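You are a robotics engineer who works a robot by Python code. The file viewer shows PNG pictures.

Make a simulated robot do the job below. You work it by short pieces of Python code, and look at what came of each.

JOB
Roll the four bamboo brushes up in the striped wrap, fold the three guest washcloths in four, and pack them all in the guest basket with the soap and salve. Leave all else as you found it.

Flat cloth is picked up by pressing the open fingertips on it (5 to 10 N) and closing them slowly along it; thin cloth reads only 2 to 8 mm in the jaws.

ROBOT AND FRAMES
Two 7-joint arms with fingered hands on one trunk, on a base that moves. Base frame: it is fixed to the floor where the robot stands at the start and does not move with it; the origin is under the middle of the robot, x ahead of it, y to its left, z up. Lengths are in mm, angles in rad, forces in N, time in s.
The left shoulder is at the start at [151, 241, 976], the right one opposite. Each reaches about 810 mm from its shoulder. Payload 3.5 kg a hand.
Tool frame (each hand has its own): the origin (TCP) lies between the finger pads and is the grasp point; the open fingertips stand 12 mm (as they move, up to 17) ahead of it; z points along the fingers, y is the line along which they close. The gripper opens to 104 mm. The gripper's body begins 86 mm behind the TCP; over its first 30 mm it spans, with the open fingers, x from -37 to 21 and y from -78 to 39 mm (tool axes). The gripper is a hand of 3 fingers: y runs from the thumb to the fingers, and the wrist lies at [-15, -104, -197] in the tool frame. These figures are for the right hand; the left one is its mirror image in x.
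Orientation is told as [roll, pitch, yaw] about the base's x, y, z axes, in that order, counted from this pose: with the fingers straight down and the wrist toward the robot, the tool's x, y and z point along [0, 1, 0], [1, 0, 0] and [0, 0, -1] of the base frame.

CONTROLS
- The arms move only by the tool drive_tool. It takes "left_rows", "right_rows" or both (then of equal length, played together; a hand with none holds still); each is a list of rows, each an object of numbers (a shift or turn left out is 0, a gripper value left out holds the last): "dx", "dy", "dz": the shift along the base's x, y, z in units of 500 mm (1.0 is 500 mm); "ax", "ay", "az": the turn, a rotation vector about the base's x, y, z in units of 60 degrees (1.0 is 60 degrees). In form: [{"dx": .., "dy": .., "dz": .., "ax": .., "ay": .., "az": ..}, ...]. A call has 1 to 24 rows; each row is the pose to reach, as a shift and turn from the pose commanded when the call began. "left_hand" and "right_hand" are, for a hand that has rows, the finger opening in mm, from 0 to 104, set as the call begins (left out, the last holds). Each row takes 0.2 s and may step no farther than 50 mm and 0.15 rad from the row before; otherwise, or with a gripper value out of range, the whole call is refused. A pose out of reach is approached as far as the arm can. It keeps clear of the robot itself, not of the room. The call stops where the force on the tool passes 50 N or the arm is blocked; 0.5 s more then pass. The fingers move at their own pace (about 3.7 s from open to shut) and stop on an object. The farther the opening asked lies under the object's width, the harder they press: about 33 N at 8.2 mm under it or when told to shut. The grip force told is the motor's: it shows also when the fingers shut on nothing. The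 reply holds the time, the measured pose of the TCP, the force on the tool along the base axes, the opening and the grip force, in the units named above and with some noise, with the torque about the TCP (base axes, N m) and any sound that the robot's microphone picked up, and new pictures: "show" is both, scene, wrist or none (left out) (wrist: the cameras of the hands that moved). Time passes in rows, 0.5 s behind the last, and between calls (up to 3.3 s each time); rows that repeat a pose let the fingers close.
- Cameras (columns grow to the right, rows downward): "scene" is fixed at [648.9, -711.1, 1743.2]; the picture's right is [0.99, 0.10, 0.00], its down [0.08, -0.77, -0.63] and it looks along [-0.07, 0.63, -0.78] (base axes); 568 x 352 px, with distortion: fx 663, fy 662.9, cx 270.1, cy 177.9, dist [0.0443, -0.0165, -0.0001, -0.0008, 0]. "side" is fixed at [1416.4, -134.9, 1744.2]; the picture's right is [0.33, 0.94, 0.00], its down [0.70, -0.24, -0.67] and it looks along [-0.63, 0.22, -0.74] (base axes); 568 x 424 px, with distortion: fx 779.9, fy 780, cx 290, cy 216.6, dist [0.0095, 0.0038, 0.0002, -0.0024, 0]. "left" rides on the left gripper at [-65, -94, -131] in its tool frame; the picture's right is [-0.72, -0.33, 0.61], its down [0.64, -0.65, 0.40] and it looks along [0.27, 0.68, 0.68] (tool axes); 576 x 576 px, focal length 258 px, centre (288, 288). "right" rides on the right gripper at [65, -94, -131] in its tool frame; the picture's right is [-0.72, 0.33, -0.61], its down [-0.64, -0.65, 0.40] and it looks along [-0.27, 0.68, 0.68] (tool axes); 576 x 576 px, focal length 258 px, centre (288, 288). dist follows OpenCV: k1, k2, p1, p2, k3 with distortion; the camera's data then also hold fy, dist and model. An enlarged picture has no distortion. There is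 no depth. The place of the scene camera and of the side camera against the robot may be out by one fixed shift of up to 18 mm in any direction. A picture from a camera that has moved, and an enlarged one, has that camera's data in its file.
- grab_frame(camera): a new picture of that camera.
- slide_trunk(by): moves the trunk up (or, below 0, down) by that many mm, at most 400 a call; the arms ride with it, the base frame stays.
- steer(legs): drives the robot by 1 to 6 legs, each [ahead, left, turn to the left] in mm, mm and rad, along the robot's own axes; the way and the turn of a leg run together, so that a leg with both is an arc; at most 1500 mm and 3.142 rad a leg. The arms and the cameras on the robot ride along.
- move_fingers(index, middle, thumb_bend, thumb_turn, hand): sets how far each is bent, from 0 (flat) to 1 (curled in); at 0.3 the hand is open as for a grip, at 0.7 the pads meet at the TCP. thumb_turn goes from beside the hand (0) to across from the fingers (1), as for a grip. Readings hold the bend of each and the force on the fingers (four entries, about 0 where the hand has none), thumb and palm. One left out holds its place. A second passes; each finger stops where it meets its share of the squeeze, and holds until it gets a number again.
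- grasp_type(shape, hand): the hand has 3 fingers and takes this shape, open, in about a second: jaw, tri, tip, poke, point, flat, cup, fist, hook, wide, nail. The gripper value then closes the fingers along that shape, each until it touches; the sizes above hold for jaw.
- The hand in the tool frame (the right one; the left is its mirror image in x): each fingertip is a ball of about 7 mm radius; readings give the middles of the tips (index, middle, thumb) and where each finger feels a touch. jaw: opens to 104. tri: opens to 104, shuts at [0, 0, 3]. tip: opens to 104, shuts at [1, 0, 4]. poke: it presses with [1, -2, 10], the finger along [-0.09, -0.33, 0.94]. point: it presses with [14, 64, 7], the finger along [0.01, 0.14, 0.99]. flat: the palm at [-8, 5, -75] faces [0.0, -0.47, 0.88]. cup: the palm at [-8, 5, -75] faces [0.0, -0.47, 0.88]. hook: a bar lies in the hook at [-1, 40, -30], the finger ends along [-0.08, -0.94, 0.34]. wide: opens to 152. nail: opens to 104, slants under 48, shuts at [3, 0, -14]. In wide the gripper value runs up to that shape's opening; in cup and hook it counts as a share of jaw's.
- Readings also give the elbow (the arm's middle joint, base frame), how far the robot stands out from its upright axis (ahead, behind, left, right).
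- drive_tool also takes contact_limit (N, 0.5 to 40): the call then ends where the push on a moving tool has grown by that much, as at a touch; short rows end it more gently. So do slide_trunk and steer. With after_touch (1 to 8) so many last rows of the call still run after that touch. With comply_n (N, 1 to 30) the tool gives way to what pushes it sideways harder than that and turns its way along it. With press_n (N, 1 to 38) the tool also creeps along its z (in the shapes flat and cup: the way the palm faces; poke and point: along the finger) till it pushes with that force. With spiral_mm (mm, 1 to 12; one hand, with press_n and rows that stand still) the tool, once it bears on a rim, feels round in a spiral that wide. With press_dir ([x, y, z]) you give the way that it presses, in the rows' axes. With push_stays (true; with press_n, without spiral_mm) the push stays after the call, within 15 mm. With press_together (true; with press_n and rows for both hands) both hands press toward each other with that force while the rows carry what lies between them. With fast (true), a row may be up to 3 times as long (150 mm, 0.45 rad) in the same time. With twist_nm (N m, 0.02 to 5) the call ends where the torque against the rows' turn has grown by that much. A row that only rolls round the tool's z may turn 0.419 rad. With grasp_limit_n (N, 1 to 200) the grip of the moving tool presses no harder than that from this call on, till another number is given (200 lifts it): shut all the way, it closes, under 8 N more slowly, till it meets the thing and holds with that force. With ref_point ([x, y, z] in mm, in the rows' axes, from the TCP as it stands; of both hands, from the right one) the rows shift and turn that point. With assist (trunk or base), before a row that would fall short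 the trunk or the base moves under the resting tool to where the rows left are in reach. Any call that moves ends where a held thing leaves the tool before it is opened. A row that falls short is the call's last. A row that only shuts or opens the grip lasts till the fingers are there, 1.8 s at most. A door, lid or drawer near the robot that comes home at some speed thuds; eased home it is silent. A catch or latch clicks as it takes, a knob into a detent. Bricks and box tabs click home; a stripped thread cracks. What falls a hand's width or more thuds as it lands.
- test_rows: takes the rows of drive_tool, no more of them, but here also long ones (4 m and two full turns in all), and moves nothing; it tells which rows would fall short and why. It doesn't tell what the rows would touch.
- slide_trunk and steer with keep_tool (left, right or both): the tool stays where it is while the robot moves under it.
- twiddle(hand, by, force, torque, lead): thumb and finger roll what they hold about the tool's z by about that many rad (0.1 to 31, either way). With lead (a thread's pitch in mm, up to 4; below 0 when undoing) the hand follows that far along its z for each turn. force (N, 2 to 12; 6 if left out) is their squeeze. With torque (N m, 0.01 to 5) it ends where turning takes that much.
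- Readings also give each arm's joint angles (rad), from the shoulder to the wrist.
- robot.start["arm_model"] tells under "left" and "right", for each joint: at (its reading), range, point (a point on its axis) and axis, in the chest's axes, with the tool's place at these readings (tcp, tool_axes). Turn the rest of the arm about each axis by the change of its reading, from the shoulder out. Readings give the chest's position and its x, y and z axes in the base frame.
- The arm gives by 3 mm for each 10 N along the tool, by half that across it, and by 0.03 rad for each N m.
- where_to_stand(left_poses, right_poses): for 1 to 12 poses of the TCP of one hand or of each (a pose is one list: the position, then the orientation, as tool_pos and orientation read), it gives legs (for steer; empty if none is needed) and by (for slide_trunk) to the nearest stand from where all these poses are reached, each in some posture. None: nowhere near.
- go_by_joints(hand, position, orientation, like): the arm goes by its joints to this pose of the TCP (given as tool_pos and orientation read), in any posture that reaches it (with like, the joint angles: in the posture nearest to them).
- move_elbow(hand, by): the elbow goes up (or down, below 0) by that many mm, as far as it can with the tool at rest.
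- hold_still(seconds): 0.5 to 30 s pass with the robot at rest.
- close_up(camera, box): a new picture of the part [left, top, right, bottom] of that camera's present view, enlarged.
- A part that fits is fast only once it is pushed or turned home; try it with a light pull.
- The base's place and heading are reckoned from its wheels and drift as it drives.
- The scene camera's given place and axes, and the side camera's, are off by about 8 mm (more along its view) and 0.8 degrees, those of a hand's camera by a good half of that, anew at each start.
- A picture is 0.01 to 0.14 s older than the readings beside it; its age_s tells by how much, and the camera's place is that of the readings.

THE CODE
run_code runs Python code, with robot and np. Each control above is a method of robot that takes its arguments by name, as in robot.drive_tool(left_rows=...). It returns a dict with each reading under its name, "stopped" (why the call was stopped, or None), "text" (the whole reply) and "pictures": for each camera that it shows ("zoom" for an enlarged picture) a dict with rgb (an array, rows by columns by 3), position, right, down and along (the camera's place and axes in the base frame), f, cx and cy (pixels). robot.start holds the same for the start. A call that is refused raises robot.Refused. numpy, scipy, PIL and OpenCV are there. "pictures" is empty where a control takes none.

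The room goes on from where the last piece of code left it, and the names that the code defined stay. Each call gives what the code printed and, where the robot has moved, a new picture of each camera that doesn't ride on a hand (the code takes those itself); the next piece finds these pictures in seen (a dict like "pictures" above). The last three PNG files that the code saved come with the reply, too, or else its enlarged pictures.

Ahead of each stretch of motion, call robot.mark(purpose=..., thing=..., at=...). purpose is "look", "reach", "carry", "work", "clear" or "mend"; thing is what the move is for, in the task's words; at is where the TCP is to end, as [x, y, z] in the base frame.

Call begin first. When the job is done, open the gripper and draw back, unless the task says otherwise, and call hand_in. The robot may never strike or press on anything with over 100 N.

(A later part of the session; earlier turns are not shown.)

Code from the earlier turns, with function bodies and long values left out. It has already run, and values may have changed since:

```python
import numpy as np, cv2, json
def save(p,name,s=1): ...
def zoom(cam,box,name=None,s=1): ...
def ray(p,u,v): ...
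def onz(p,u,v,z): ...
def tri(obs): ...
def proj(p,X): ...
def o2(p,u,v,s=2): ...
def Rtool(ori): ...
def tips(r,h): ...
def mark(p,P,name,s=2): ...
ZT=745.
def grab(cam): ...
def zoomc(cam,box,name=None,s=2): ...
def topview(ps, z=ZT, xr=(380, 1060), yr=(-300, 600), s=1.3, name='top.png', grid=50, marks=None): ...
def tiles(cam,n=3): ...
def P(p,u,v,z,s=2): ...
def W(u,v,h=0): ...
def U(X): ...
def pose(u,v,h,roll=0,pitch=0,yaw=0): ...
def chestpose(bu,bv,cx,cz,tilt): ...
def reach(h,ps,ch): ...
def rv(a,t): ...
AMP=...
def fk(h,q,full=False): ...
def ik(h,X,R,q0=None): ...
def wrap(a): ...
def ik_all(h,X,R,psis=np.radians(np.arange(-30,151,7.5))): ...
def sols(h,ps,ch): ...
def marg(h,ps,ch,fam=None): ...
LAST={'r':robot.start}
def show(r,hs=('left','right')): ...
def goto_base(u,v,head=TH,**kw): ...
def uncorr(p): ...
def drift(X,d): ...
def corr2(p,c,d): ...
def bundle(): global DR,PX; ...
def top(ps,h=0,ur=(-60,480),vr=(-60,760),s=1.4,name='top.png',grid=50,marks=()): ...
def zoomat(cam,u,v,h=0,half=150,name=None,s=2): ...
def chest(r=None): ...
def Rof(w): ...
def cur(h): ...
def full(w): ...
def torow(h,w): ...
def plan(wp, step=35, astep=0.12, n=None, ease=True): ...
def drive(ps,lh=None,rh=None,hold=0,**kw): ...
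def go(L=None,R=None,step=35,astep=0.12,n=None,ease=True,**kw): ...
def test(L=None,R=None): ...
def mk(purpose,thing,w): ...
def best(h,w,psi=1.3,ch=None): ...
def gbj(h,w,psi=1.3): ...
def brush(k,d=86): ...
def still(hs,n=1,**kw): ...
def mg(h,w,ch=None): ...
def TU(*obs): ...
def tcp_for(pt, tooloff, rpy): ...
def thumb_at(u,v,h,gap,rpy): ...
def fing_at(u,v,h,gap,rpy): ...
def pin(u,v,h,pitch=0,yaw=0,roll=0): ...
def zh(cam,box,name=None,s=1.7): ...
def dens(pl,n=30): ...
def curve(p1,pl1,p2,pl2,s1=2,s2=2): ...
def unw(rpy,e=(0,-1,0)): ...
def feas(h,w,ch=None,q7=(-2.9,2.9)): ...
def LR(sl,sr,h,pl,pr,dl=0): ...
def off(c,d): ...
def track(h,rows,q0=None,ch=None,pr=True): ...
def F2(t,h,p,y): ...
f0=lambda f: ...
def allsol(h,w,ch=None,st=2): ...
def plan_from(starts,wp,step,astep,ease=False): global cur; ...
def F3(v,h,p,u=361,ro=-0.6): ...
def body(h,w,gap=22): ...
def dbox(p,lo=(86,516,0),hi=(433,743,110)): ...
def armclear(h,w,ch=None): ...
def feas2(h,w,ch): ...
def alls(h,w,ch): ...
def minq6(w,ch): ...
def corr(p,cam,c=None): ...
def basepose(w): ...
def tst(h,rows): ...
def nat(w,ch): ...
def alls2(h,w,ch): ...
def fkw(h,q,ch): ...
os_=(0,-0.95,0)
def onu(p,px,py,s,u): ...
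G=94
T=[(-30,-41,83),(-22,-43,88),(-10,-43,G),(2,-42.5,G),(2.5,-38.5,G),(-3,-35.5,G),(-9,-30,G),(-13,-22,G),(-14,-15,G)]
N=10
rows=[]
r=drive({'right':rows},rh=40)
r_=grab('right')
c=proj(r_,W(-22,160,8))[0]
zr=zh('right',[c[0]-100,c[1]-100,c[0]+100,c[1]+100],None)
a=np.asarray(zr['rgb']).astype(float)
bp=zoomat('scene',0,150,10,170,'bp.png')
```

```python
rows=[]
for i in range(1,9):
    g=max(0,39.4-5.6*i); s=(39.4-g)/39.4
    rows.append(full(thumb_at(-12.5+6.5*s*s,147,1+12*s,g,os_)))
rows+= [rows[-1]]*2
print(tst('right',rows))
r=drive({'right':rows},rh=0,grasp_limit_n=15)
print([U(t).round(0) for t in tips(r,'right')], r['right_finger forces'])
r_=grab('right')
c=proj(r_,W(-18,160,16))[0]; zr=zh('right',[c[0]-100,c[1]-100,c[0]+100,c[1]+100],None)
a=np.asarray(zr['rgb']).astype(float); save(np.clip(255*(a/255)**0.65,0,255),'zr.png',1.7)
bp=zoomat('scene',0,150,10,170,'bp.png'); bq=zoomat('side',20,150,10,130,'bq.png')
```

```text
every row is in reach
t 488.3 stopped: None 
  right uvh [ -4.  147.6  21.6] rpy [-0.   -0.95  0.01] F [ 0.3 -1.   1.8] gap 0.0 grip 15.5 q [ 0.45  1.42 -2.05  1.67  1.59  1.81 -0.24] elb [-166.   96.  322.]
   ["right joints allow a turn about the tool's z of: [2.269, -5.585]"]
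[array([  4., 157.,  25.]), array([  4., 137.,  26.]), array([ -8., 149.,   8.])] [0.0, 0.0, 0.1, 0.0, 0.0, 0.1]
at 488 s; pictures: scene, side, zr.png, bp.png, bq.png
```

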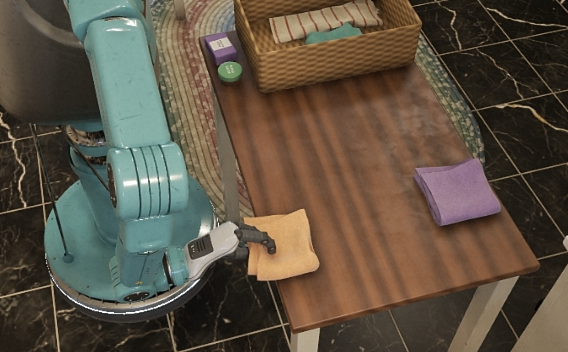

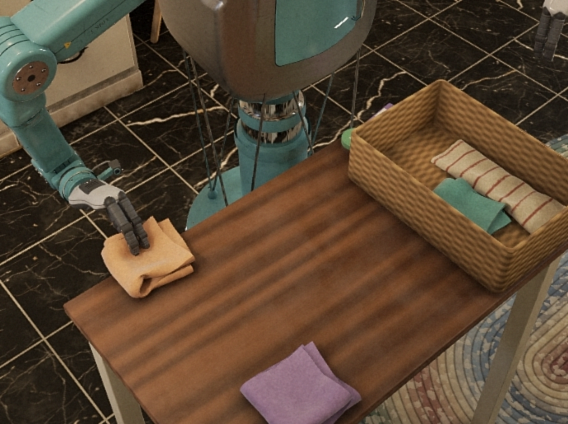

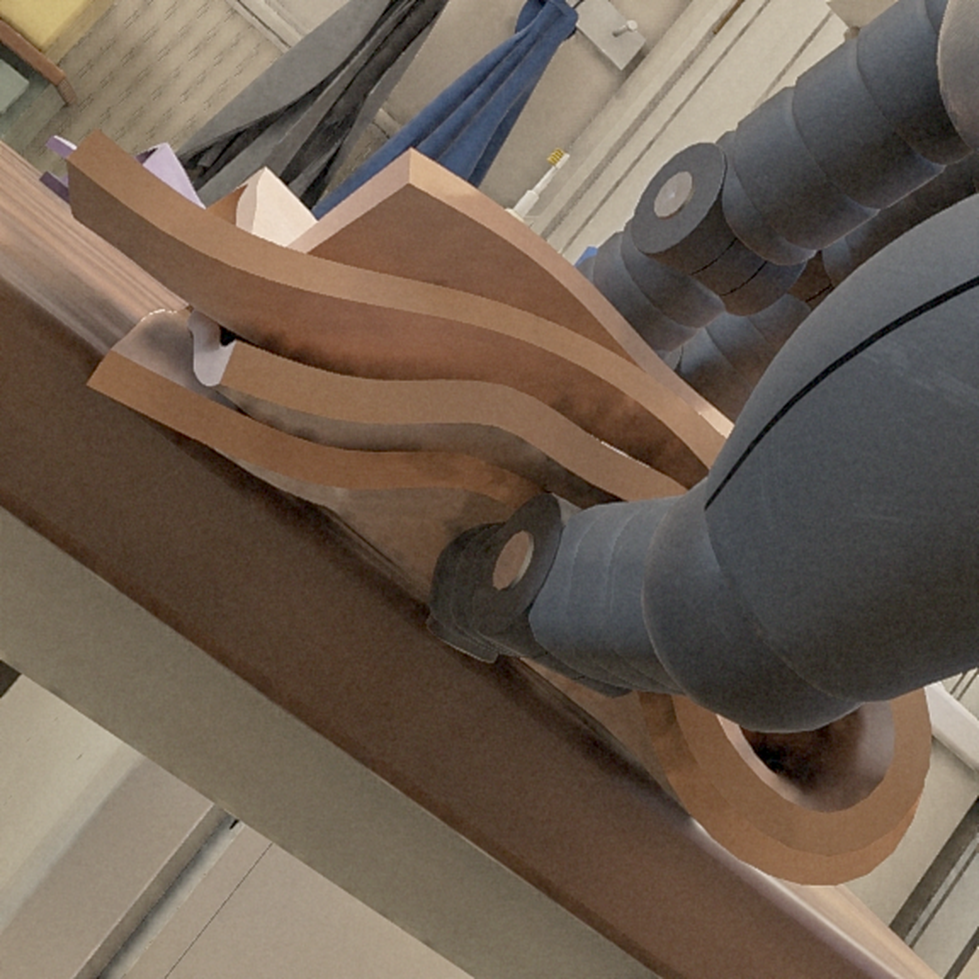

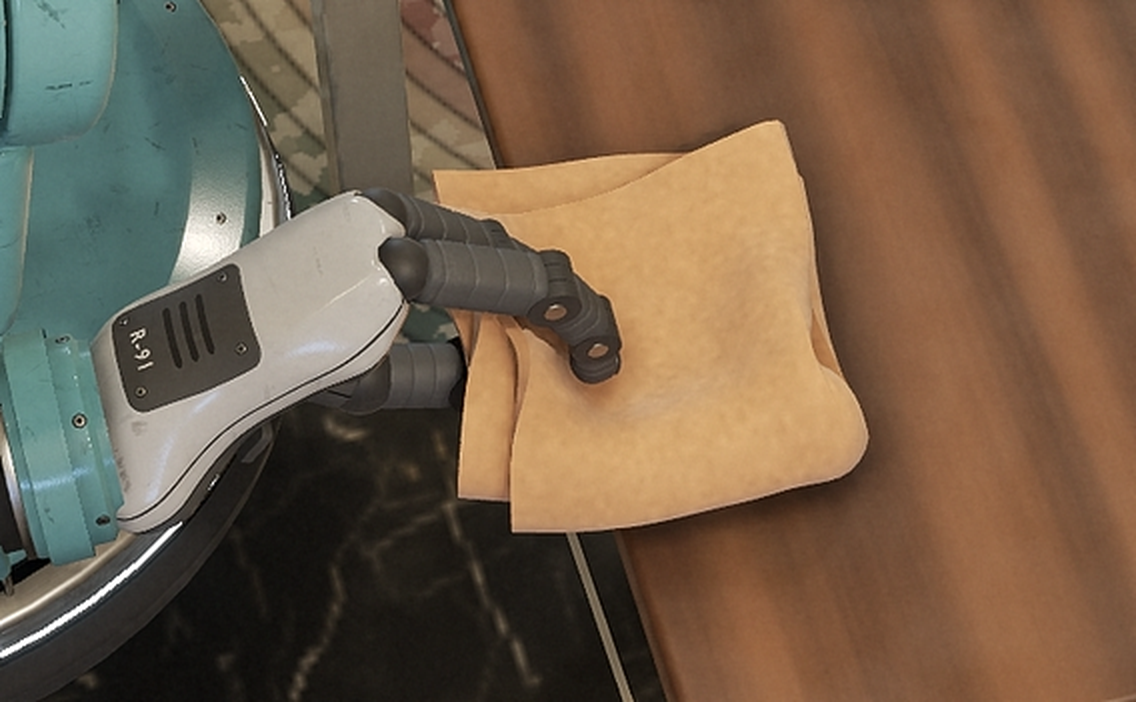

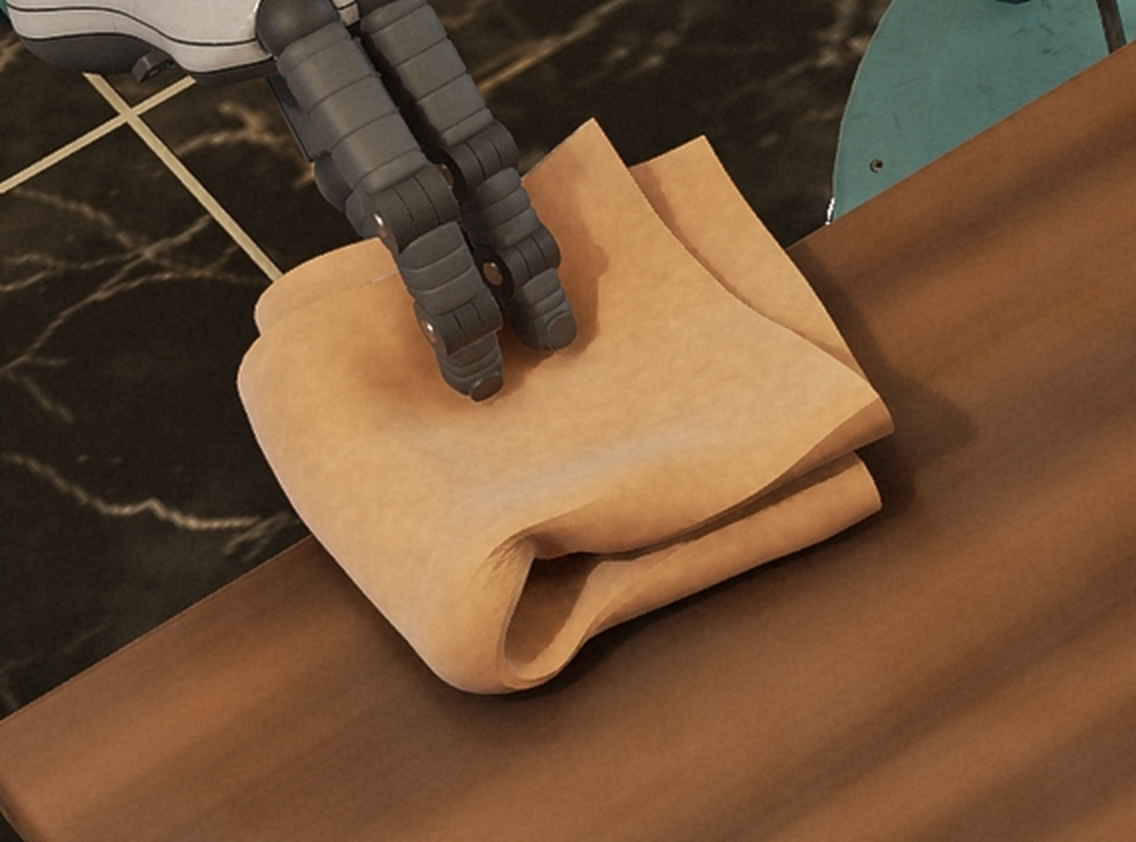

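```python
def sols2(h,w,ch,psis=np.radians(np.arange(-30,240,3.))):
    pc,Rc=ch; ps_=basepose(full(w))
    return [(a,q,m,Rc@e+pc) for a,q,m,e in ik_all(h,Rc.T@(np.array(ps_[:3])-pc),Rc.T@Rtool(ps_[3:]),psis=psis)]
def track2(h,rows,q0=None,pr=True):
    q=np.array(LAST['r'][h+'_joint angles']) if q0 is None else np.array(q0); ch=chest(); out=[]
    for w in rows:
        ss=sols2(h,w,ch)
        if not ss: print('none',np.round(w,1)); continue
        s=min(ss,key=lambda s:np.sum((s[1]-q)**2)-0.2*min(s[2],0.3)); d=np.abs(s[1]-q).max(); q=s[1]; out.append(q)
        if pr: print(np.round(w[:3]),round(w[4],2),round(np.degrees(s[0])),round(float(s[2]),2),round(float(d),2),q.round(2),U(s[3]).round())
    return out
wp=[(16,142,70,0,-0.82,0),(70,130,122,0,-0.55,0),(160,135,150,0,-0.25,0),(265,250,185,0,-0.25,0),(335,430,220,0,-0.35,0)]
ps=plan({'right':wp},[20,28,35,40,42],0.1); print(len(ps['right']),tst('right',ps['right'])); o=track2('right',ps['right'])
```

```text
19 right hand would fall short: row 14, 15, 16, 17, 18, 19 (row 14: joint 2, 5 at its end (1 is at the shoulder); short by 11.0 mm and 0.0 rad; another posture of the arm reaches the last pose; with assi
[ -2. 147.  34.] -0.93 180 0.24 0.06 [ 0.46  1.48 -2.04  1.73  1.57  1.76 -0.25] [-170.   92.  340.]
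[  4. 145.  47.] -0.89 177 0.15 0.42 [ 0.88  1.56 -2.42  1.81  1.56  1.69 -0.25] [-173.   89.  363.]
[ 12. 143.  62.] -0.85 168 0.2 0.17 [ 0.94  1.69 -2.37  1.9   1.51  1.52 -0.25] [-197.   88.  392.]
[ 22. 140.  79.] -0.79 159 0.33 0.2 [ 0.92  1.82 -2.23  1.99  1.48  1.32 -0.23] [-219.   92.  421.]
[ 39. 135.  98.] -0.69 150 0.43 0.23 [ 0.85  1.94 -2.03  2.08  1.5   1.09 -0.2 ] [-235.   99.  454.]
[ 61. 131. 117.] -0.59 141 0.36 0.26 [ 0.82  2.04 -1.84  2.15  1.57  0.83 -0.17] [-245.  108.  480.]
[ 86. 130. 129.] -0.48 132 0.32 0.27 [ 0.84  2.09 -1.66  2.19  1.71  0.56 -0.21] [-249.  113.  491.]
[117. 132. 138.] -0.35 129 0.33 0.32 [ 0.66  2.08 -1.34  2.18  2.    0.35 -0.34] [-222.  113.  507.]
[150. 134. 147.] -0.26 132 0.38 0.35 [ 0.36  2.1  -0.99  2.13  2.24  0.27 -0.4 ] [-179.  118.  528.]
[179. 142. 156.] -0.25 135 0.42 0.22 [ 0.15  2.14 -0.77  2.09  2.34  0.27 -0.38] [-147.  125.  539.]
[209. 168. 165.] -0.25 141 0.33 0.22 [-0.07  2.24 -0.56  2.1   2.47  0.34 -0.36] [-105.  144.  557.]
[236. 204. 174.] -0.25 147 0.2 0.17 [-0.23  2.36 -0.4   2.12  2.62  0.41 -0.35] [-66. 171. 574.]
[259. 240. 183.] -0.25 153 0.06 0.14 [-0.33  2.5  -0.28  2.13  2.74  0.46 -0.3 ] [-32. 205. 589.]
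[278. 272. 190.] -0.25 105 0.38 2.08 [-0.54  1.86  0.46  2.13  0.67 -0.7   1.31] [-88. 105. 451.]
[294. 305. 198.] -0.26 111 0.39 0.18 [-0.63  2.    0.53  2.13  0.62 -0.73  1.49] [-53. 123. 473.]
[308. 338. 204.] -0.28 114 0.39 0.11 [-0.71  2.11  0.63  2.12  0.6  -0.79  1.6 ] [-25. 141. 482.]
[319. 370. 210.] -0.31 117 0.35 0.11 [-0.77  2.22  0.7   2.11  0.58 -0.85  1.69] [  0. 162. 491.]
[328. 401. 215.] -0.33 120 0.25 0.1 [-0.8   2.32  0.74  2.09  0.57 -0.9   1.78] [ 22. 184. 498.]
[335. 430. 220.] -0.35 120 0.18 0.09 [-0.86  2.39  0.83  2.08  0.57 -0.97  1.81] [ 40. 201. 495.]
at 488 s; pictures: scene, side
```

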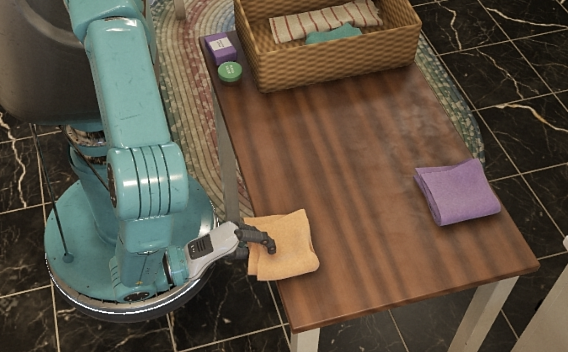

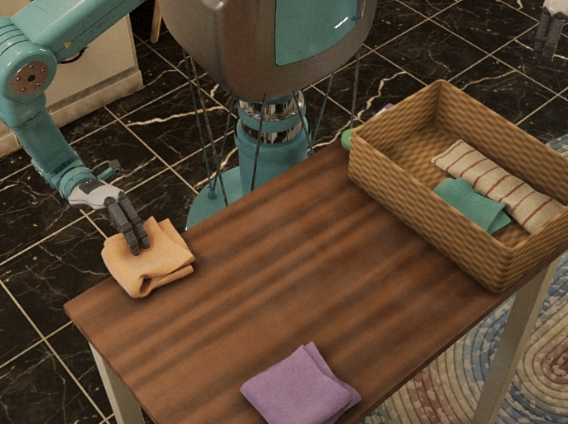

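```python
lo_,hi_=AMP['right'][5]
def dik(h,rows,q0=None,sub=4,kn=0.0,w0=None):
    pc,Rc=chest(); q=np.array(LAST['r'][h+'_joint angles'] if q0 is None else q0,float); out=[]; prev=np.array(cur(h) if w0 is None else w0); worst=0
    for w in rows:
        qs=q.copy()
        for k in range(1,sub+1):
            ww=prev+(np.array(w)-prev)*k/sub; Xd=Rc.T@(W(*ww[:3])-pc); Rd=Rc.T@Rof(ww)
            for it in range(2):
                X,Rt,pl,ax=fk(h,q,True); M=Rd@Rt.T
                e=np.r_[(Xd-X)/300,0.5*np.array([M[2,1]-M[1,2],M[0,2]-M[2,0],M[1,0]-M[0,1]])]
                J=np.vstack([np.cross(ax,X-pl).T/300,ax.T])
                q=np.clip(q+J.T@np.linalg.solve(J@J.T+1e-5*np.eye(6),e),lo_,hi_)
        prev=np.array(w); out.append((q.copy(),np.abs(q-qs).max(),min((q-lo_).min(),(hi_-q).min()),np.linalg.norm(e),U(Rc@pl[3]+pc)))
    return out
import time; t0=time.time(); rng=np.random.default_rng(0); res=[]
for it in range(120):
    a=(rng.uniform(25,50),rng.uniform(135,150),rng.uniform(62,75),0,rng.uniform(-0.95,-0.7),0)
    b=(rng.uniform(110,190),rng.uniform(110,190),rng.uniform(112,130),0,rng.uniform(-0.9,-0.3),rng.uniform(-0.1,0.25))
    c=(rng.uniform(230,290),rng.uniform(200,300),rng.uniform(140,165),0,rng.uniform(-0.6,0.0),rng.uniform(0,0.3))
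    wp=[a,b,c,(335,440,210,0,-0.35,0.1),(375,598,212,0,-0.5,0)]
    rows=plan({'right':wp},[22,32,38,42,40],0.1)['right']; o=dik('right',rows,sub=2)
    q=o[-1][0]; res.append((q[5]<0 and q[1]<1.57, min(x[2] for x in o), max(x[1] for x in o), max(x[3] for x in o), o[-1][4].round(), q.round(2), np.round(wp[:3],2)))
    if time.time()-t0>50: break
good=[x for x in res if x[0] and x[3]<0.01]; good.sort(key=lambda x:x[2]-x[1]); print(len(res),len(good))
for g in good[:6]: print(round(g[1],2),round(g[2],2),g[4],g[5],g[6].tolist())
```

```text
120 1
0.3 0.5 [104. 319. 298.] [ 1.4   0.34 -1.33  1.76  0.14 -1.45  1.33] [[36.28, 147.02, 72.84, 0.0, -0.76, 0.0], [129.45, 111.96, 123.85, 0.0, -0.65, 0.21], [281.59, 253.38, 149.44, 0.0, -0.17, 0.21]]
at 488 s; pictures: none, as the robot has not moved
```

```python
import collections
print(collections.Counter((bool(x[5][5]<0),bool(x[5][1]<1.57),bool(x[3]<0.01)) for x in res))
g=good[0]; wp=[tuple(x) for x in g[6]]+[(335,440,210,0,-0.35,0.1),(375,598,212,0,-0.5,0)]
rows=plan({'right':wp},[22,32,38,42,40],0.1)['right']
for w,x in zip(rows,dik('right',rows)): print(np.round(w[:3]),np.round(w[4:],2),x[0].round(2),round(x[1],2),x[4].round())
print(len(rows),tst('right',rows[:24]))
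```

```text
Counter({(False, False, False): 82, (False, True, False): 30, (True, True, False): 6, (True, True, True): 1, (True, False, False): 1})
[  2. 148.  34.] [-0.9  0. ] [ 0.49  1.51 -2.04  1.76  1.57  1.71 -0.25] 0.1 [-171.   91.  348.]
[ 11. 147.  47.] [-0.85  0.  ] [ 0.52  1.6  -2.01  1.86  1.56  1.59 -0.26] 0.12 [-177.   88.  374.]
[ 23. 147.  60.] [-0.8  0. ] [ 0.55  1.69 -1.97  1.94  1.56  1.46 -0.26] 0.13 [-186.   88.  400.]
[ 38. 147.  74.] [-0.76  0.  ] [ 0.58  1.77 -1.91  2.01  1.57  1.33 -0.26] 0.13 [-193.   89.  422.]
[ 58. 140.  89.] [-0.73  0.04] [ 0.6   1.84 -1.82  2.02  1.54  1.19 -0.2 ] 0.15 [-200.   92.  442.]
[ 83. 127. 105.] [-0.7   0.12] [ 0.62  1.89 -1.71  1.96  1.44  1.04 -0.05] 0.15 [-204.   95.  455.]
[112. 115. 118.] [-0.67  0.19] [ 0.62  1.9  -1.58  1.88  1.32  0.91  0.13] 0.17 [-202.   96.  460.]
[140. 113. 126.] [-0.63  0.21] [ 0.62  1.9  -1.46  1.86  1.28  0.75  0.21] 0.15 [-199.   96.  460.]
[171. 126. 132.] [-0.54  0.21] [ 0.64  1.89 -1.31  1.89  1.28  0.5   0.24] 0.25 [-195.   95.  459.]
[203. 151. 136.] [-0.42  0.21] [ 0.68  1.83 -1.14  1.93  1.35  0.17  0.2 ] 0.34 [-186.   92.  447.]
[235. 184. 139.] [-0.3   0.21] [ 1.34  1.67 -1.53  1.95  1.21 -0.28  0.3 ] 0.66 [-174.   87.  397.]
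[262. 220. 144.] [-0.21  0.21] [ 1.4   1.53 -1.47  1.94  1.14 -0.52  0.43] 0.24 [-132.   90.  383.]
[282. 255. 150.] [-0.17  0.21] [ 1.43  1.41 -1.44  1.93  1.07 -0.66  0.53] 0.14 [-99.  97. 374.]
[296. 290. 161.] [-0.19  0.2 ] [ 1.45  1.33 -1.42  1.96  0.97 -0.74  0.68] 0.14 [-76. 105. 369.]
[308. 329. 178.] [-0.22  0.18] [ 1.47  1.24 -1.39  2.01  0.84 -0.84  0.84] 0.17 [-52. 115. 364.]
[318. 369. 194.] [-0.27  0.15] [ 1.48  1.14 -1.37  2.05  0.72 -0.96  1.  ] 0.15 [-25. 129. 359.]
[327. 408. 206.] [-0.32  0.12] [ 1.48  1.02 -1.36  2.07  0.6  -1.08  1.12] 0.12 [  4. 148. 352.]
[336. 445. 210.] [-0.36  0.1 ] [ 1.48  0.9  -1.36  2.06  0.51 -1.18  1.21] 0.12 [ 31. 173. 344.]
[346. 480. 211.] [-0.39  0.08] [ 1.48  0.78 -1.38  2.02  0.42 -1.26  1.27] 0.12 [ 55. 200. 336.]
[354. 513. 211.] [-0.42  0.05] [ 1.48  0.66 -1.39  1.97  0.35 -1.32  1.32] 0.12 [ 74. 229. 330.]
[362. 543. 212.] [-0.45  0.04] [ 1.48  0.55 -1.41  1.91  0.29 -1.37  1.36] 0.11 [ 90. 259. 325.]
[369. 572. 212.] [-0.48  0.02] [ 1.48  0.45 -1.42  1.83  0.24 -1.41  1.39] 0.1 [102. 287. 321.]
[375. 598. 212.] [-0.5  0. ] [ 1.48  0.35 -1.43  1.76  0.2  -1.44  1.42] 0.09 [110. 315. 319.]
23 every row is in reach
at 488 s; pictures: scene, side
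```

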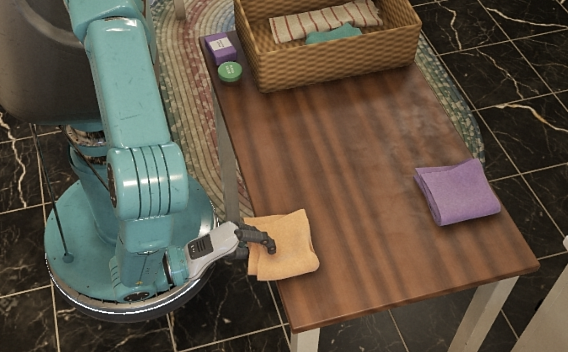

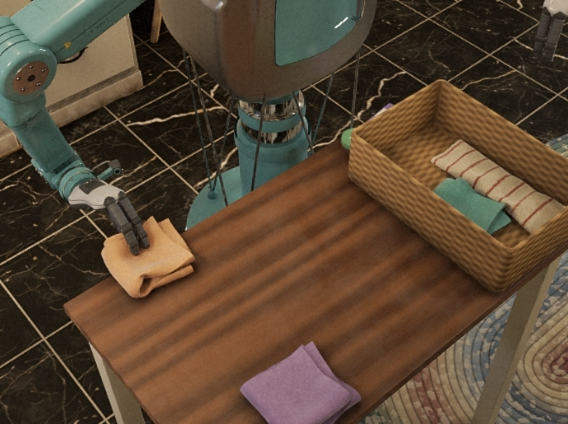

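```python
mk('carry','orange guest washcloth',(265,599,70))
ROWS=rows
r=drive({'right':ROWS[:14]})
r_=grab('right'); save(r_,'r_.png',1.6)
w=cur('right')
bp=zoomat('scene',w[0],w[1],w[2]-35,170,'bp.png'); bq=zoomat('side',w[0],w[1],w[2]-35,140,'bq.png')
```

```text
t 492.9 stopped: None 
  right uvh [296.2 289.8 160.7] rpy [-0.   -0.19  0.2 ] F [-0.1 -0.4  0.5] gap 0.0 grip 16.0 q [-0.51  2.52 -0.06  1.97  2.63  0.3  -0.27] elb [  5. 214. 564.]
   ["right joints allow a turn about the tool's z of: [0.0, -2.618]"]
at 494 s; pictures: scene, side, r_.png, bp.png, bq.png
```

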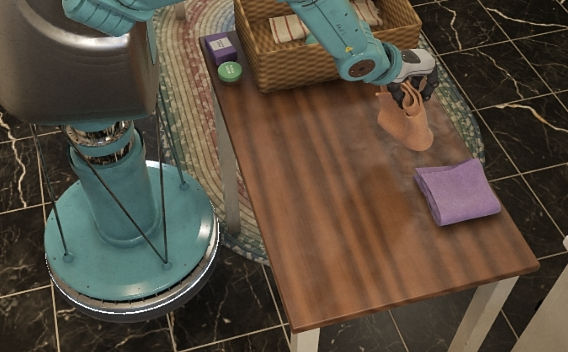

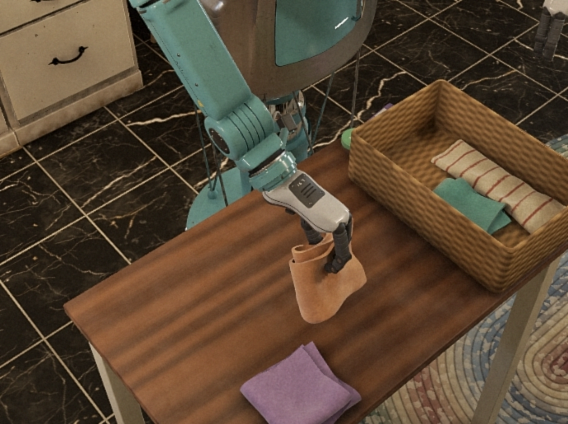

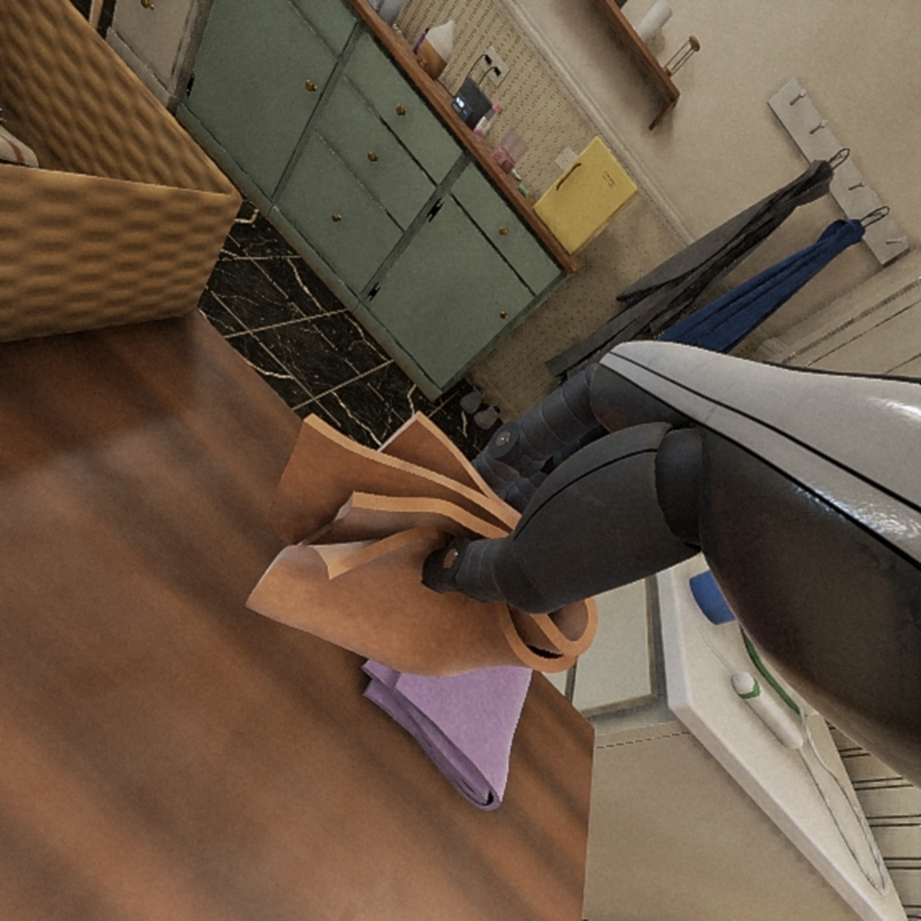

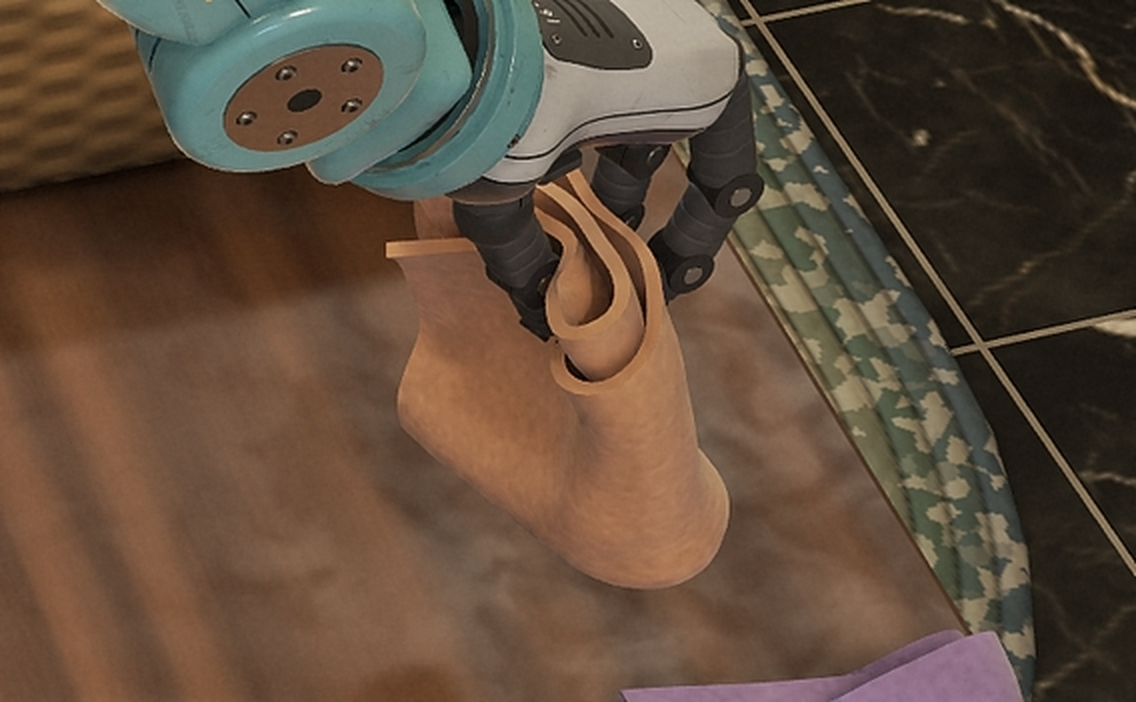

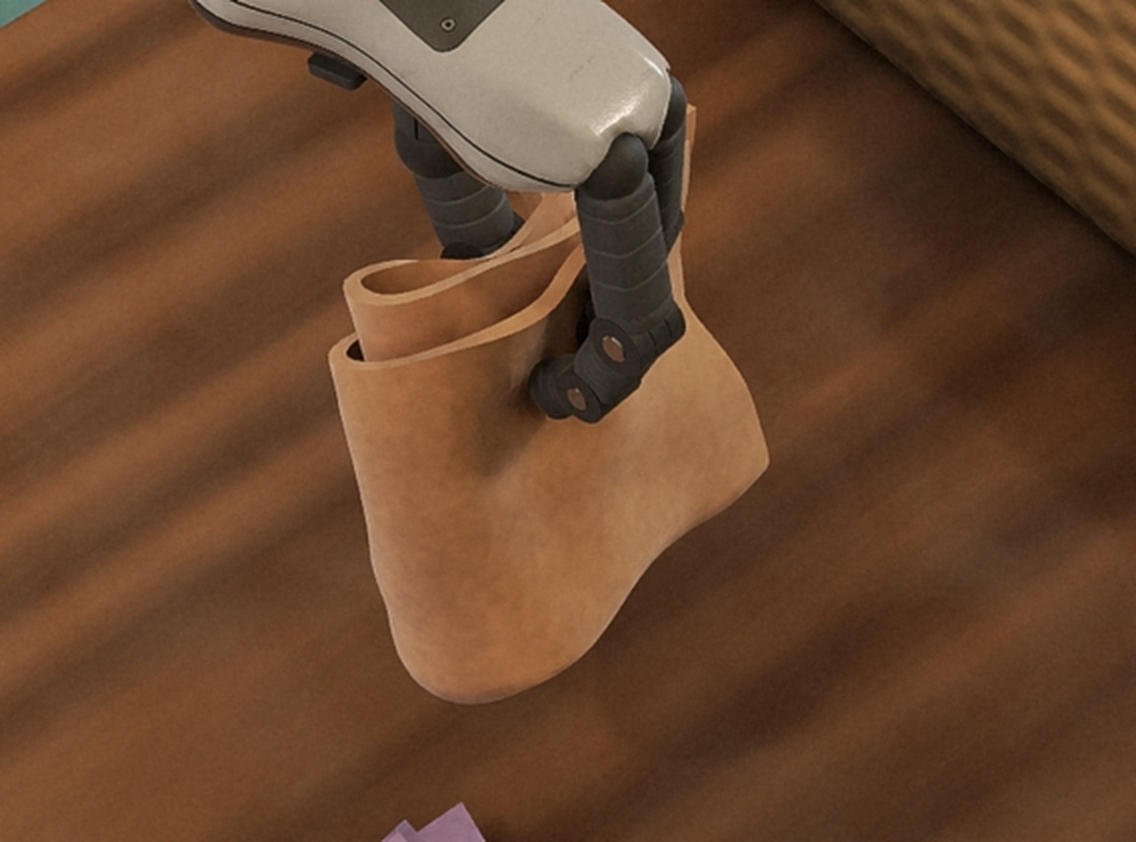

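```python
ch=chest(); w=cur('right')
def selfm(w,q0,psis):
    q=np.array(q0); out=[]
    for a in psis:
        ss=sols2('right',w,ch,np.radians([a]))
        if not ss: out.append((a,None)); continue
        s=min(ss,key=lambda s:np.sum((s[1]-q)**2)); out.append((a,s[1].round(2),round(float(np.abs(s[1]-q).max()),2),U(s[3]).round())); q=s[1]
    return out
for o in selfm(w,LAST['r']['right_joint angles'],np.arange(165,50,-6)): print(o)
print(tst('right',ROWS[14:]))
```

```text
(np.int64(165), None)
(np.int64(159), None)
(np.int64(153), array([-0.51,  2.54, -0.08,  1.97,  2.58,  0.32, -0.2 ]), 0.07, array([  7., 218., 566.]))
(np.int64(147), array([-0.5 ,  2.46, -0.02,  1.97,  2.79,  0.28, -0.48]), 0.28, array([ -2., 199., 556.]))
(np.int64(141), array([-0.5 ,  2.37,  0.04,  1.97, -0.08, -0.26,  2.33]), 2.87, array([-12., 182., 544.]))
(np.int64(135), array([-0.51,  2.29,  0.11,  1.97,  0.2 , -0.26,  1.98]), 0.35, array([-22., 166., 529.]))
(np.int64(129), array([-0.53,  2.2 ,  0.19,  1.97,  0.45, -0.29,  1.66]), 0.31, array([-31., 151., 513.]))
(np.int64(123), array([-0.57,  2.12,  0.28,  1.97,  0.64, -0.34,  1.41]), 0.25, array([-39., 138., 496.]))
(np.int64(117), array([-0.63,  2.04,  0.39,  1.97,  0.76, -0.4 ,  1.22]), 0.19, array([-47., 127., 476.]))
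(np.int64(111), array([-0.71,  1.97,  0.54,  1.97,  0.85, -0.46,  1.07]), 0.15, array([-55., 118., 456.]))
(np.int64(105), array([-0.85,  1.9 ,  0.73,  1.97,  0.9 , -0.53,  0.95]), 0.19, array([-61., 111., 434.]))
(np.int64(99), array([-1.07,  1.85,  1.  ,  1.97,  0.93, -0.6 ,  0.85]), 0.27, array([-67., 107., 412.]))
(np.int64(93), array([ 1.77,  1.33, -1.79,  1.97,  0.95, -0.67,  0.76]), 2.84, array([-72., 104., 389.]))
(np.int64(87), array([ 1.42,  1.33, -1.38,  1.97,  0.96, -0.75,  0.68]), 0.41, array([-76., 104., 366.]))
(np.int64(81), array([ 1.11,  1.3 , -1.02,  1.97,  0.96, -0.82,  0.6 ]), 0.36, array([-80., 107., 343.]))
(np.int64(75), array([ 0.88,  1.25, -0.75,  1.97,  0.95, -0.9 ,  0.53]), 0.27, array([-82., 111., 320.]))
(np.int64(69), array([ 0.74,  1.18, -0.55,  1.97,  0.93, -0.97,  0.47]), 0.2, array([-83., 118., 297.]))
(np.int64(63), array([ 0.65,  1.1 , -0.4 ,  1.97,  0.91, -1.04,  0.4 ]), 0.15, array([-83., 126., 276.]))
(np.int64(57), array([ 0.59,  1.02, -0.29,  1.97,  0.89, -1.11,  0.34]), 0.11, array([-82., 137., 255.]))
(np.int64(51), array([ 0.55,  0.94, -0.19,  1.97,  0.86, -1.18,  0.28]), 0.09, array([-80., 150., 235.]))
right hand would fall short: row 1, 2, 3, 4, 5, 6, 7, 8, 9 (row 1: joint 2, 5 at its end (1 is at the shoulder); short by 11.0 mm and 0.017 rad; another posture of the arm reaches the last pose; with
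at 494 s; pictures: scene, side
```

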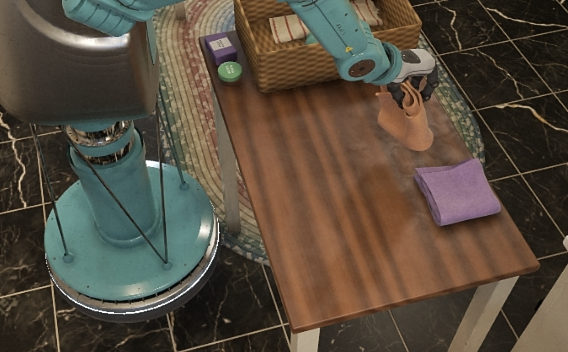

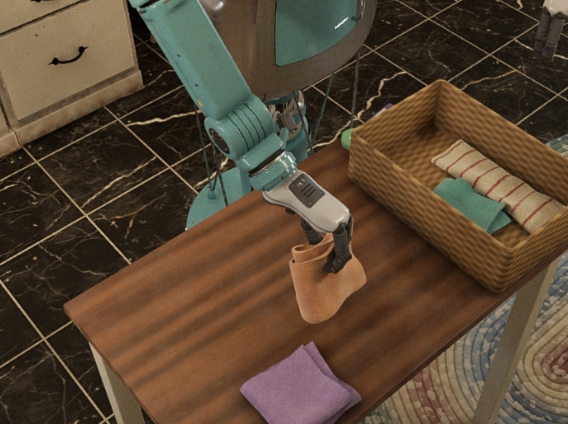

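```python
def sing(w):
    ss=sols2('right',w,ch,np.radians(np.arange(70,160,2.)))
    a=min(ss,key=lambda s:abs(s[1][5])); b=min(ss,key=lambda s:abs(s[1][1]-np.pi/2))
    return round(np.degrees(a[0])),round(abs(a[1][5]),2),round(np.degrees(b[0])),round(abs(b[1][1]-np.pi/2),2)
cands=[(275,290,165,0,-0.45,0.42),(270,285,165,0,-0.5,0.42),(260,280,165,0,-0.4,0.4),(285,300,168,0,-0.6,0.5),(290,320,170,0,-0.65,0.6),(250,270,160,0,-0.3,0.36)]
for c in cands:
    wp=[c,(c[0]+15,c[1]+35,c[2]+12,0,-0.3,c[5]-0.12),(335,445,210,0,-0.35,0.1),(372,598,205,0,-0.5,0)]
    rows=plan({'right':wp},[20,25,38,40],0.08)['right']
    print(c,sing(c),len(rows),tst('right',rows[:24])[:150])
```

```text
(275, 290, 165, 0, -0.45, 0.42) (106, np.float64(0.12), 94, np.float64(0.06)) 16 right hand would fall short: row 9, 10, 11, 12, 13, 14, 15, 16 (row 9: joint 2, 5 at its end (1 is at the shoulder); short by 12.0 mm and 0.017 rad; a
(270, 285, 165, 0, -0.5, 0.42) (102, np.float64(0.1), 96, np.float64(0.03)) 17 right hand would fall short: row 10, 11, 12, 13, 14, 15, 16, 17 (row 10: joint 2, 5 at its end (1 is at the shoulder); short by 10.0 mm and 0.017 rad;
(260, 280, 165, 0, -0.4, 0.4) (110, np.float64(0.13), 94, np.float64(0.02)) 15 right hand would fall short: row 8, 9, 10, 11, 12, 13, 14, 15 (row 8: joint 2, 5 at its end (1 is at the shoulder); short by 16.0 mm and 0.017 rad; an
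(285, 300, 168, 0, -0.6, 0.5) (94, np.float64(0.01), 96, np.float64(0.08)) 20 right hand would fall short: row 13, 14, 15, 16, 17, 18, 19, 20 (row 13: joint 2, 5 at its end (1 is at the shoulder); short by 9.0 mm and 0.017 rad; 
(290, 320, 170, 0, -0.65, 0.6) (92, np.float64(0.12), 96, np.float64(0.13)) 24 right hand would fall short: row 16, 17, 18, 19, 20, 21, 22, 23, 24 (row 16: joint 2, 5 at its end (1 is at the shoulder); short by 5.0 mm and 0.017 r
(250, 270, 160, 0, -0.3, 0.36) (120, np.float64(0.14), 92, np.float64(0.02)) 14 right hand would fall short: row 7, 8, 9, 10, 11, 12, 13, 14 (row 7: joint 2, 5 at its end (1 is at the shoulder); short by 31.0 mm and 0.035 rad; ano
at 494 s; pictures: scene, side
```

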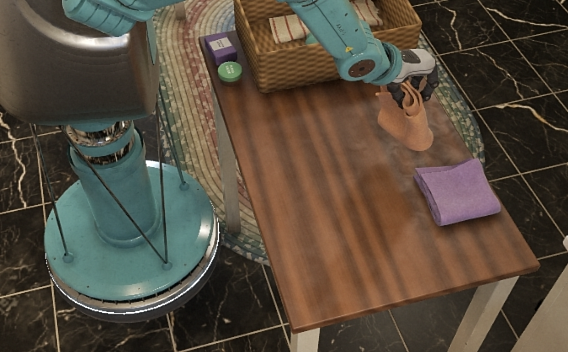

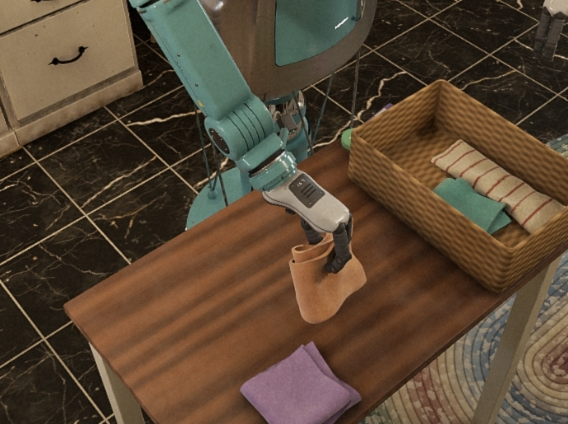

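```python
a=np.array(LAST['r']['right_joint angles'])
for B,psi in [((372,598,215,0,-0.5,0),90),((335,445,215,0,-0.35,0.1),85)]:
    b=min([s for s in sols2('right',B,ch) if s[1][5]<0 and s[1][1]<1.57],key=lambda s:abs(np.degrees(s[0])-psi))[1]
    print(b.round(2))
    for t in np.linspace(0,1,9): print('  ',round(t,2),*fkw('right',a+(b-a)*t,ch))
for Q in [(246,316,198,0,-0.78,0.5),(250,305,185,0,-0.68,0.47),(252,298,175,0,-0.62,0.44)]:
    rows=plan({'right':[Q]},20,0.11)['right']; o=dik('right',rows); print(Q,len(rows),tst('right',rows),o[-1][0].round(2),o[-1][4].round())
    for x in selfm(Q,o[-1][0],np.arange(160,84,-6)): print('     ',x)
```

```text
[ 1.59  0.36 -1.56  1.77  0.27 -1.43  1.52]
   0.0 [296.   290.   161.     0.    -0.19   0.2 ] [  5. 213. 564.]
   0.12 [258.   215.   176.     0.14  -0.16   0.03] [-71. 151. 549.]
   0.25 [214.   187.   147.     0.29  -0.06  -0.09] [-128.  108.  497.]
   0.38 [189.   210.    95.     0.41   0.07  -0.13] [-151.   89.  421.]
   0.5 [193.   271.    48.     0.47   0.18  -0.09] [-132.   94.  345.]
   0.62 [224.   352.    26.     0.43   0.22  -0.04] [-78. 122. 289.]
   0.75 [274.   434.    41.     0.29   0.14  -0.01] [ -5. 171. 270.]
   0.88 [331.   515.   103.     0.12  -0.1   -0.01] [ 66. 236. 292.]
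   1.0 [372.  598.  215.   -0.   -0.5   0. ] [115. 312. 347.]
[ 1.52  0.91 -1.39  2.06  0.53 -1.18  1.21]
   0.0 [296.   290.   161.     0.    -0.19   0.2 ] [  5. 213. 564.]
   0.12 [262.   233.   186.     0.1   -0.17   0.09] [-62. 164. 563.]
   0.25 [223.   207.   181.     0.21  -0.12   0.02] [-119.  126.  533.]
   0.38 [196.   211.   156.     0.3   -0.05  -0.02] [-154.  101.  482.]
   0.5 [190.   241.   128.     0.36   0.01  -0.01] [-159.   89.  423.]
   0.62 [206.   286.   110.     0.35   0.03   0.03] [-135.   90.  370.]
   0.75 [241.   338.   113.     0.27  -0.     0.07] [-87. 106. 336.]
   0.88 [288.   391.   146.     0.14  -0.12   0.09] [-27. 133. 328.]
   1.0 [335.   445.   215.    -0.    -0.35   0.1 ] [ 32. 171. 351.]
(246, 316, 198, 0, -0.78, 0.5) 7 every row is in reach [-0.24  1.85 -0.25  2.13  1.68  0.59 -0.2 ] [-115.   98.  452.]
      (np.int64(160), array([-0.57,  2.42, -0.36,  2.13,  1.89,  1.21, -0.03]), 0.62, array([ -2., 185., 536.]))
      (np.int64(154), array([-0.53,  2.34, -0.33,  2.13,  1.85,  1.12, -0.06]), 0.09, array([-19., 167., 529.]))
      (np.int64(148), array([-0.49,  2.25, -0.3 ,  2.13,  1.82,  1.03, -0.09]), 0.09, array([-36., 152., 521.]))
      (np.int64(142), array([-0.45,  2.17, -0.28,  2.13,  1.79,  0.94, -0.12]), 0.09, array([-53., 137., 510.]))
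      (np.int64(136), array([-0.4 ,  2.08, -0.26,  2.13,  1.76,  0.85, -0.14]), 0.09, array([-70., 124., 497.]))
      (np.int64(130), array([-0.35,  2.  , -0.25,  2.13,  1.73,  0.75, -0.17]), 0.09, array([-87., 113., 482.]))
      (np.int64(124), array([-0.3 ,  1.91, -0.25,  2.13,  1.7 ,  0.66, -0.19]), 0.09, array([-103.,  104.,  465.]))
      (np.int64(118), array([-0.22,  1.83, -0.26,  2.13,  1.68,  0.57, -0.21]), 0.09, array([-119.,   97.,  447.]))
      (np.int64(112), array([-0.1 ,  1.74, -0.32,  2.13,  1.64,  0.47, -0.22]), 0.12, array([-134.,   91.,  428.]))
      (np.int64(106), array([ 0.18,  1.66, -0.55,  2.13,  1.61,  0.38, -0.24]), 0.28, array([-147.,   88.,  407.]))
      (np.int64(100), array([ 1.42,  1.62, -1.73,  2.13,  1.57,  0.28, -0.24]), 1.24, array([-160.,   87.,  385.]))
      (np.int64(94), array([-0.73,  1.47,  0.48,  2.13,  1.52,  0.19, -0.23]), 2.21, array([-171.,   89.,  363.]))
      (np.int64(88), array([-0.5 ,  1.38,  0.31,  2.13,  1.4 ,  0.1 , -0.16]), 0.23, array([-180.,   92.,  340.]))
(250, 305, 185, 0, -0.68, 0.47) 6 every row is in reach [-0.24  1.86 -0.23  2.11  1.78  0.48 -0.25] [-113.  100.  456.]
      (np.int64(160), array([-0.55,  2.44, -0.36,  2.11,  1.92,  1.1 , -0.01]), 0.61, array([ -3., 188., 542.]))
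      (np.int64(154), array([-0.51,  2.36, -0.33,  2.11,  1.89,  1.01, -0.04]), 0.09, array([-19., 171., 535.]))
      (np.int64(148), array([-0.47,  2.27, -0.3 ,  2.11,  1.87,  0.92, -0.08]), 0.09, array([-36., 155., 526.]))
      (np.int64(142), array([-0.43,  2.19, -0.28,  2.11,  1.84,  0.83, -0.11]), 0.09, array([-53., 140., 515.]))
      (np.int64(136), array([-0.39,  2.1 , -0.25,  2.11,  1.82,  0.74, -0.15]), 0.09, array([-69., 127., 502.]))
      (np.int64(130), array([-0.34,  2.02, -0.24,  2.11,  1.8 ,  0.65, -0.18]), 0.09, array([-85., 115., 487.]))
      (np.int64(124), array([-0.29,  1.93, -0.23,  2.11,  1.79,  0.55, -0.22]), 0.09, array([-101.,  106.,  471.]))
      (np.int64(118), array([-0.23,  1.85, -0.23,  2.11,  1.78,  0.46, -0.26]), 0.09, array([-116.,   98.,  452.]))
      (np.int64(112), array([-0.13,  1.76, -0.27,  2.11,  1.78,  0.37, -0.31]), 0.09, array([-130.,   93.,  432.]))
      (np.int64(106), array([ 0.07,  1.68, -0.41,  2.11,  1.79,  0.28, -0.37]), 0.2, array([-143.,   89.,  412.]))
      (np.int64(100), array([ 0.99,  1.61, -1.27,  2.11,  1.84,  0.19, -0.47]), 0.92, array([-155.,   88.,  390.]))
      (np.int64(94), array([-0.73,  1.49,  0.5 ,  2.11,  2.03,  0.1 , -0.71]), 1.77, array([-165.,   88.,  367.]))
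      (np.int64(88), array([-0.45,  1.4 ,  0.29,  2.11,  0.11, -0.04,  1.16]), 1.92, array([-175.,   91.,  344.]))
(252, 298, 175, 0, -0.62, 0.44) 5 every row is in reach [-0.28  1.9  -0.2   2.11  1.89  0.46 -0.31] [-105.  103.  464.]
      (np.int64(160), array([-0.55,  2.45, -0.35,  2.11,  1.96,  1.03, -0.  ]), 0.57, array([ -1., 190., 543.]))
      (np.int64(154), array([-0.51,  2.36, -0.32,  2.11,  1.94,  0.94, -0.05]), 0.09, array([-18., 173., 537.]))
      (np.int64(148), array([-0.47,  2.28, -0.29,  2.11,  1.92,  0.85, -0.09]), 0.09, array([-34., 156., 528.]))
      (np.int64(142), array([-0.43,  2.19, -0.26,  2.11,  1.9 ,  0.77, -0.13]), 0.09, array([-51., 142., 517.]))
      (np.int64(136), array([-0.39,  2.11, -0.24,  2.11,  1.89,  0.68, -0.18]), 0.09, array([-67., 128., 504.]))
      (np.int64(130), array([-0.35,  2.02, -0.22,  2.11,  1.88,  0.59, -0.23]), 0.09, array([-83., 117., 488.]))
      (np.int64(124), array([-0.31,  1.94, -0.2 ,  2.11,  1.88,  0.5 , -0.28]), 0.09, array([-98., 107., 472.]))
      (np.int64(118), array([-0.25,  1.85, -0.2 ,  2.11,  1.9 ,  0.41, -0.35]), 0.09, array([-113.,   99.,  453.]))
      (np.int64(112), array([-0.18,  1.77, -0.21,  2.11,  1.93,  0.32, -0.44]), 0.09, array([-127.,   93.,  434.]))
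      (np.int64(106), array([-0.03,  1.68, -0.3 ,  2.11,  2.02,  0.23, -0.57]), 0.15, array([-140.,   89.,  413.]))
      (np.int64(100), array([ 0.71,  1.61, -0.98,  2.11,  2.22,  0.15, -0.83]), 0.74, array([-151.,   88.,  391.]))
      (np.int64(94), array([-0.65,  1.5 ,  0.43,  2.11,  2.8 ,  0.09, -1.45]), 1.41, array([-162.,   88.,  368.]))
      (np.int64(88), array([-0.4 ,  1.41,  0.24,  2.11,  0.57, -0.11,  0.73]), 2.23, array([-171.,   91.,  345.]))
at 494 s; pictures: scene, side
```

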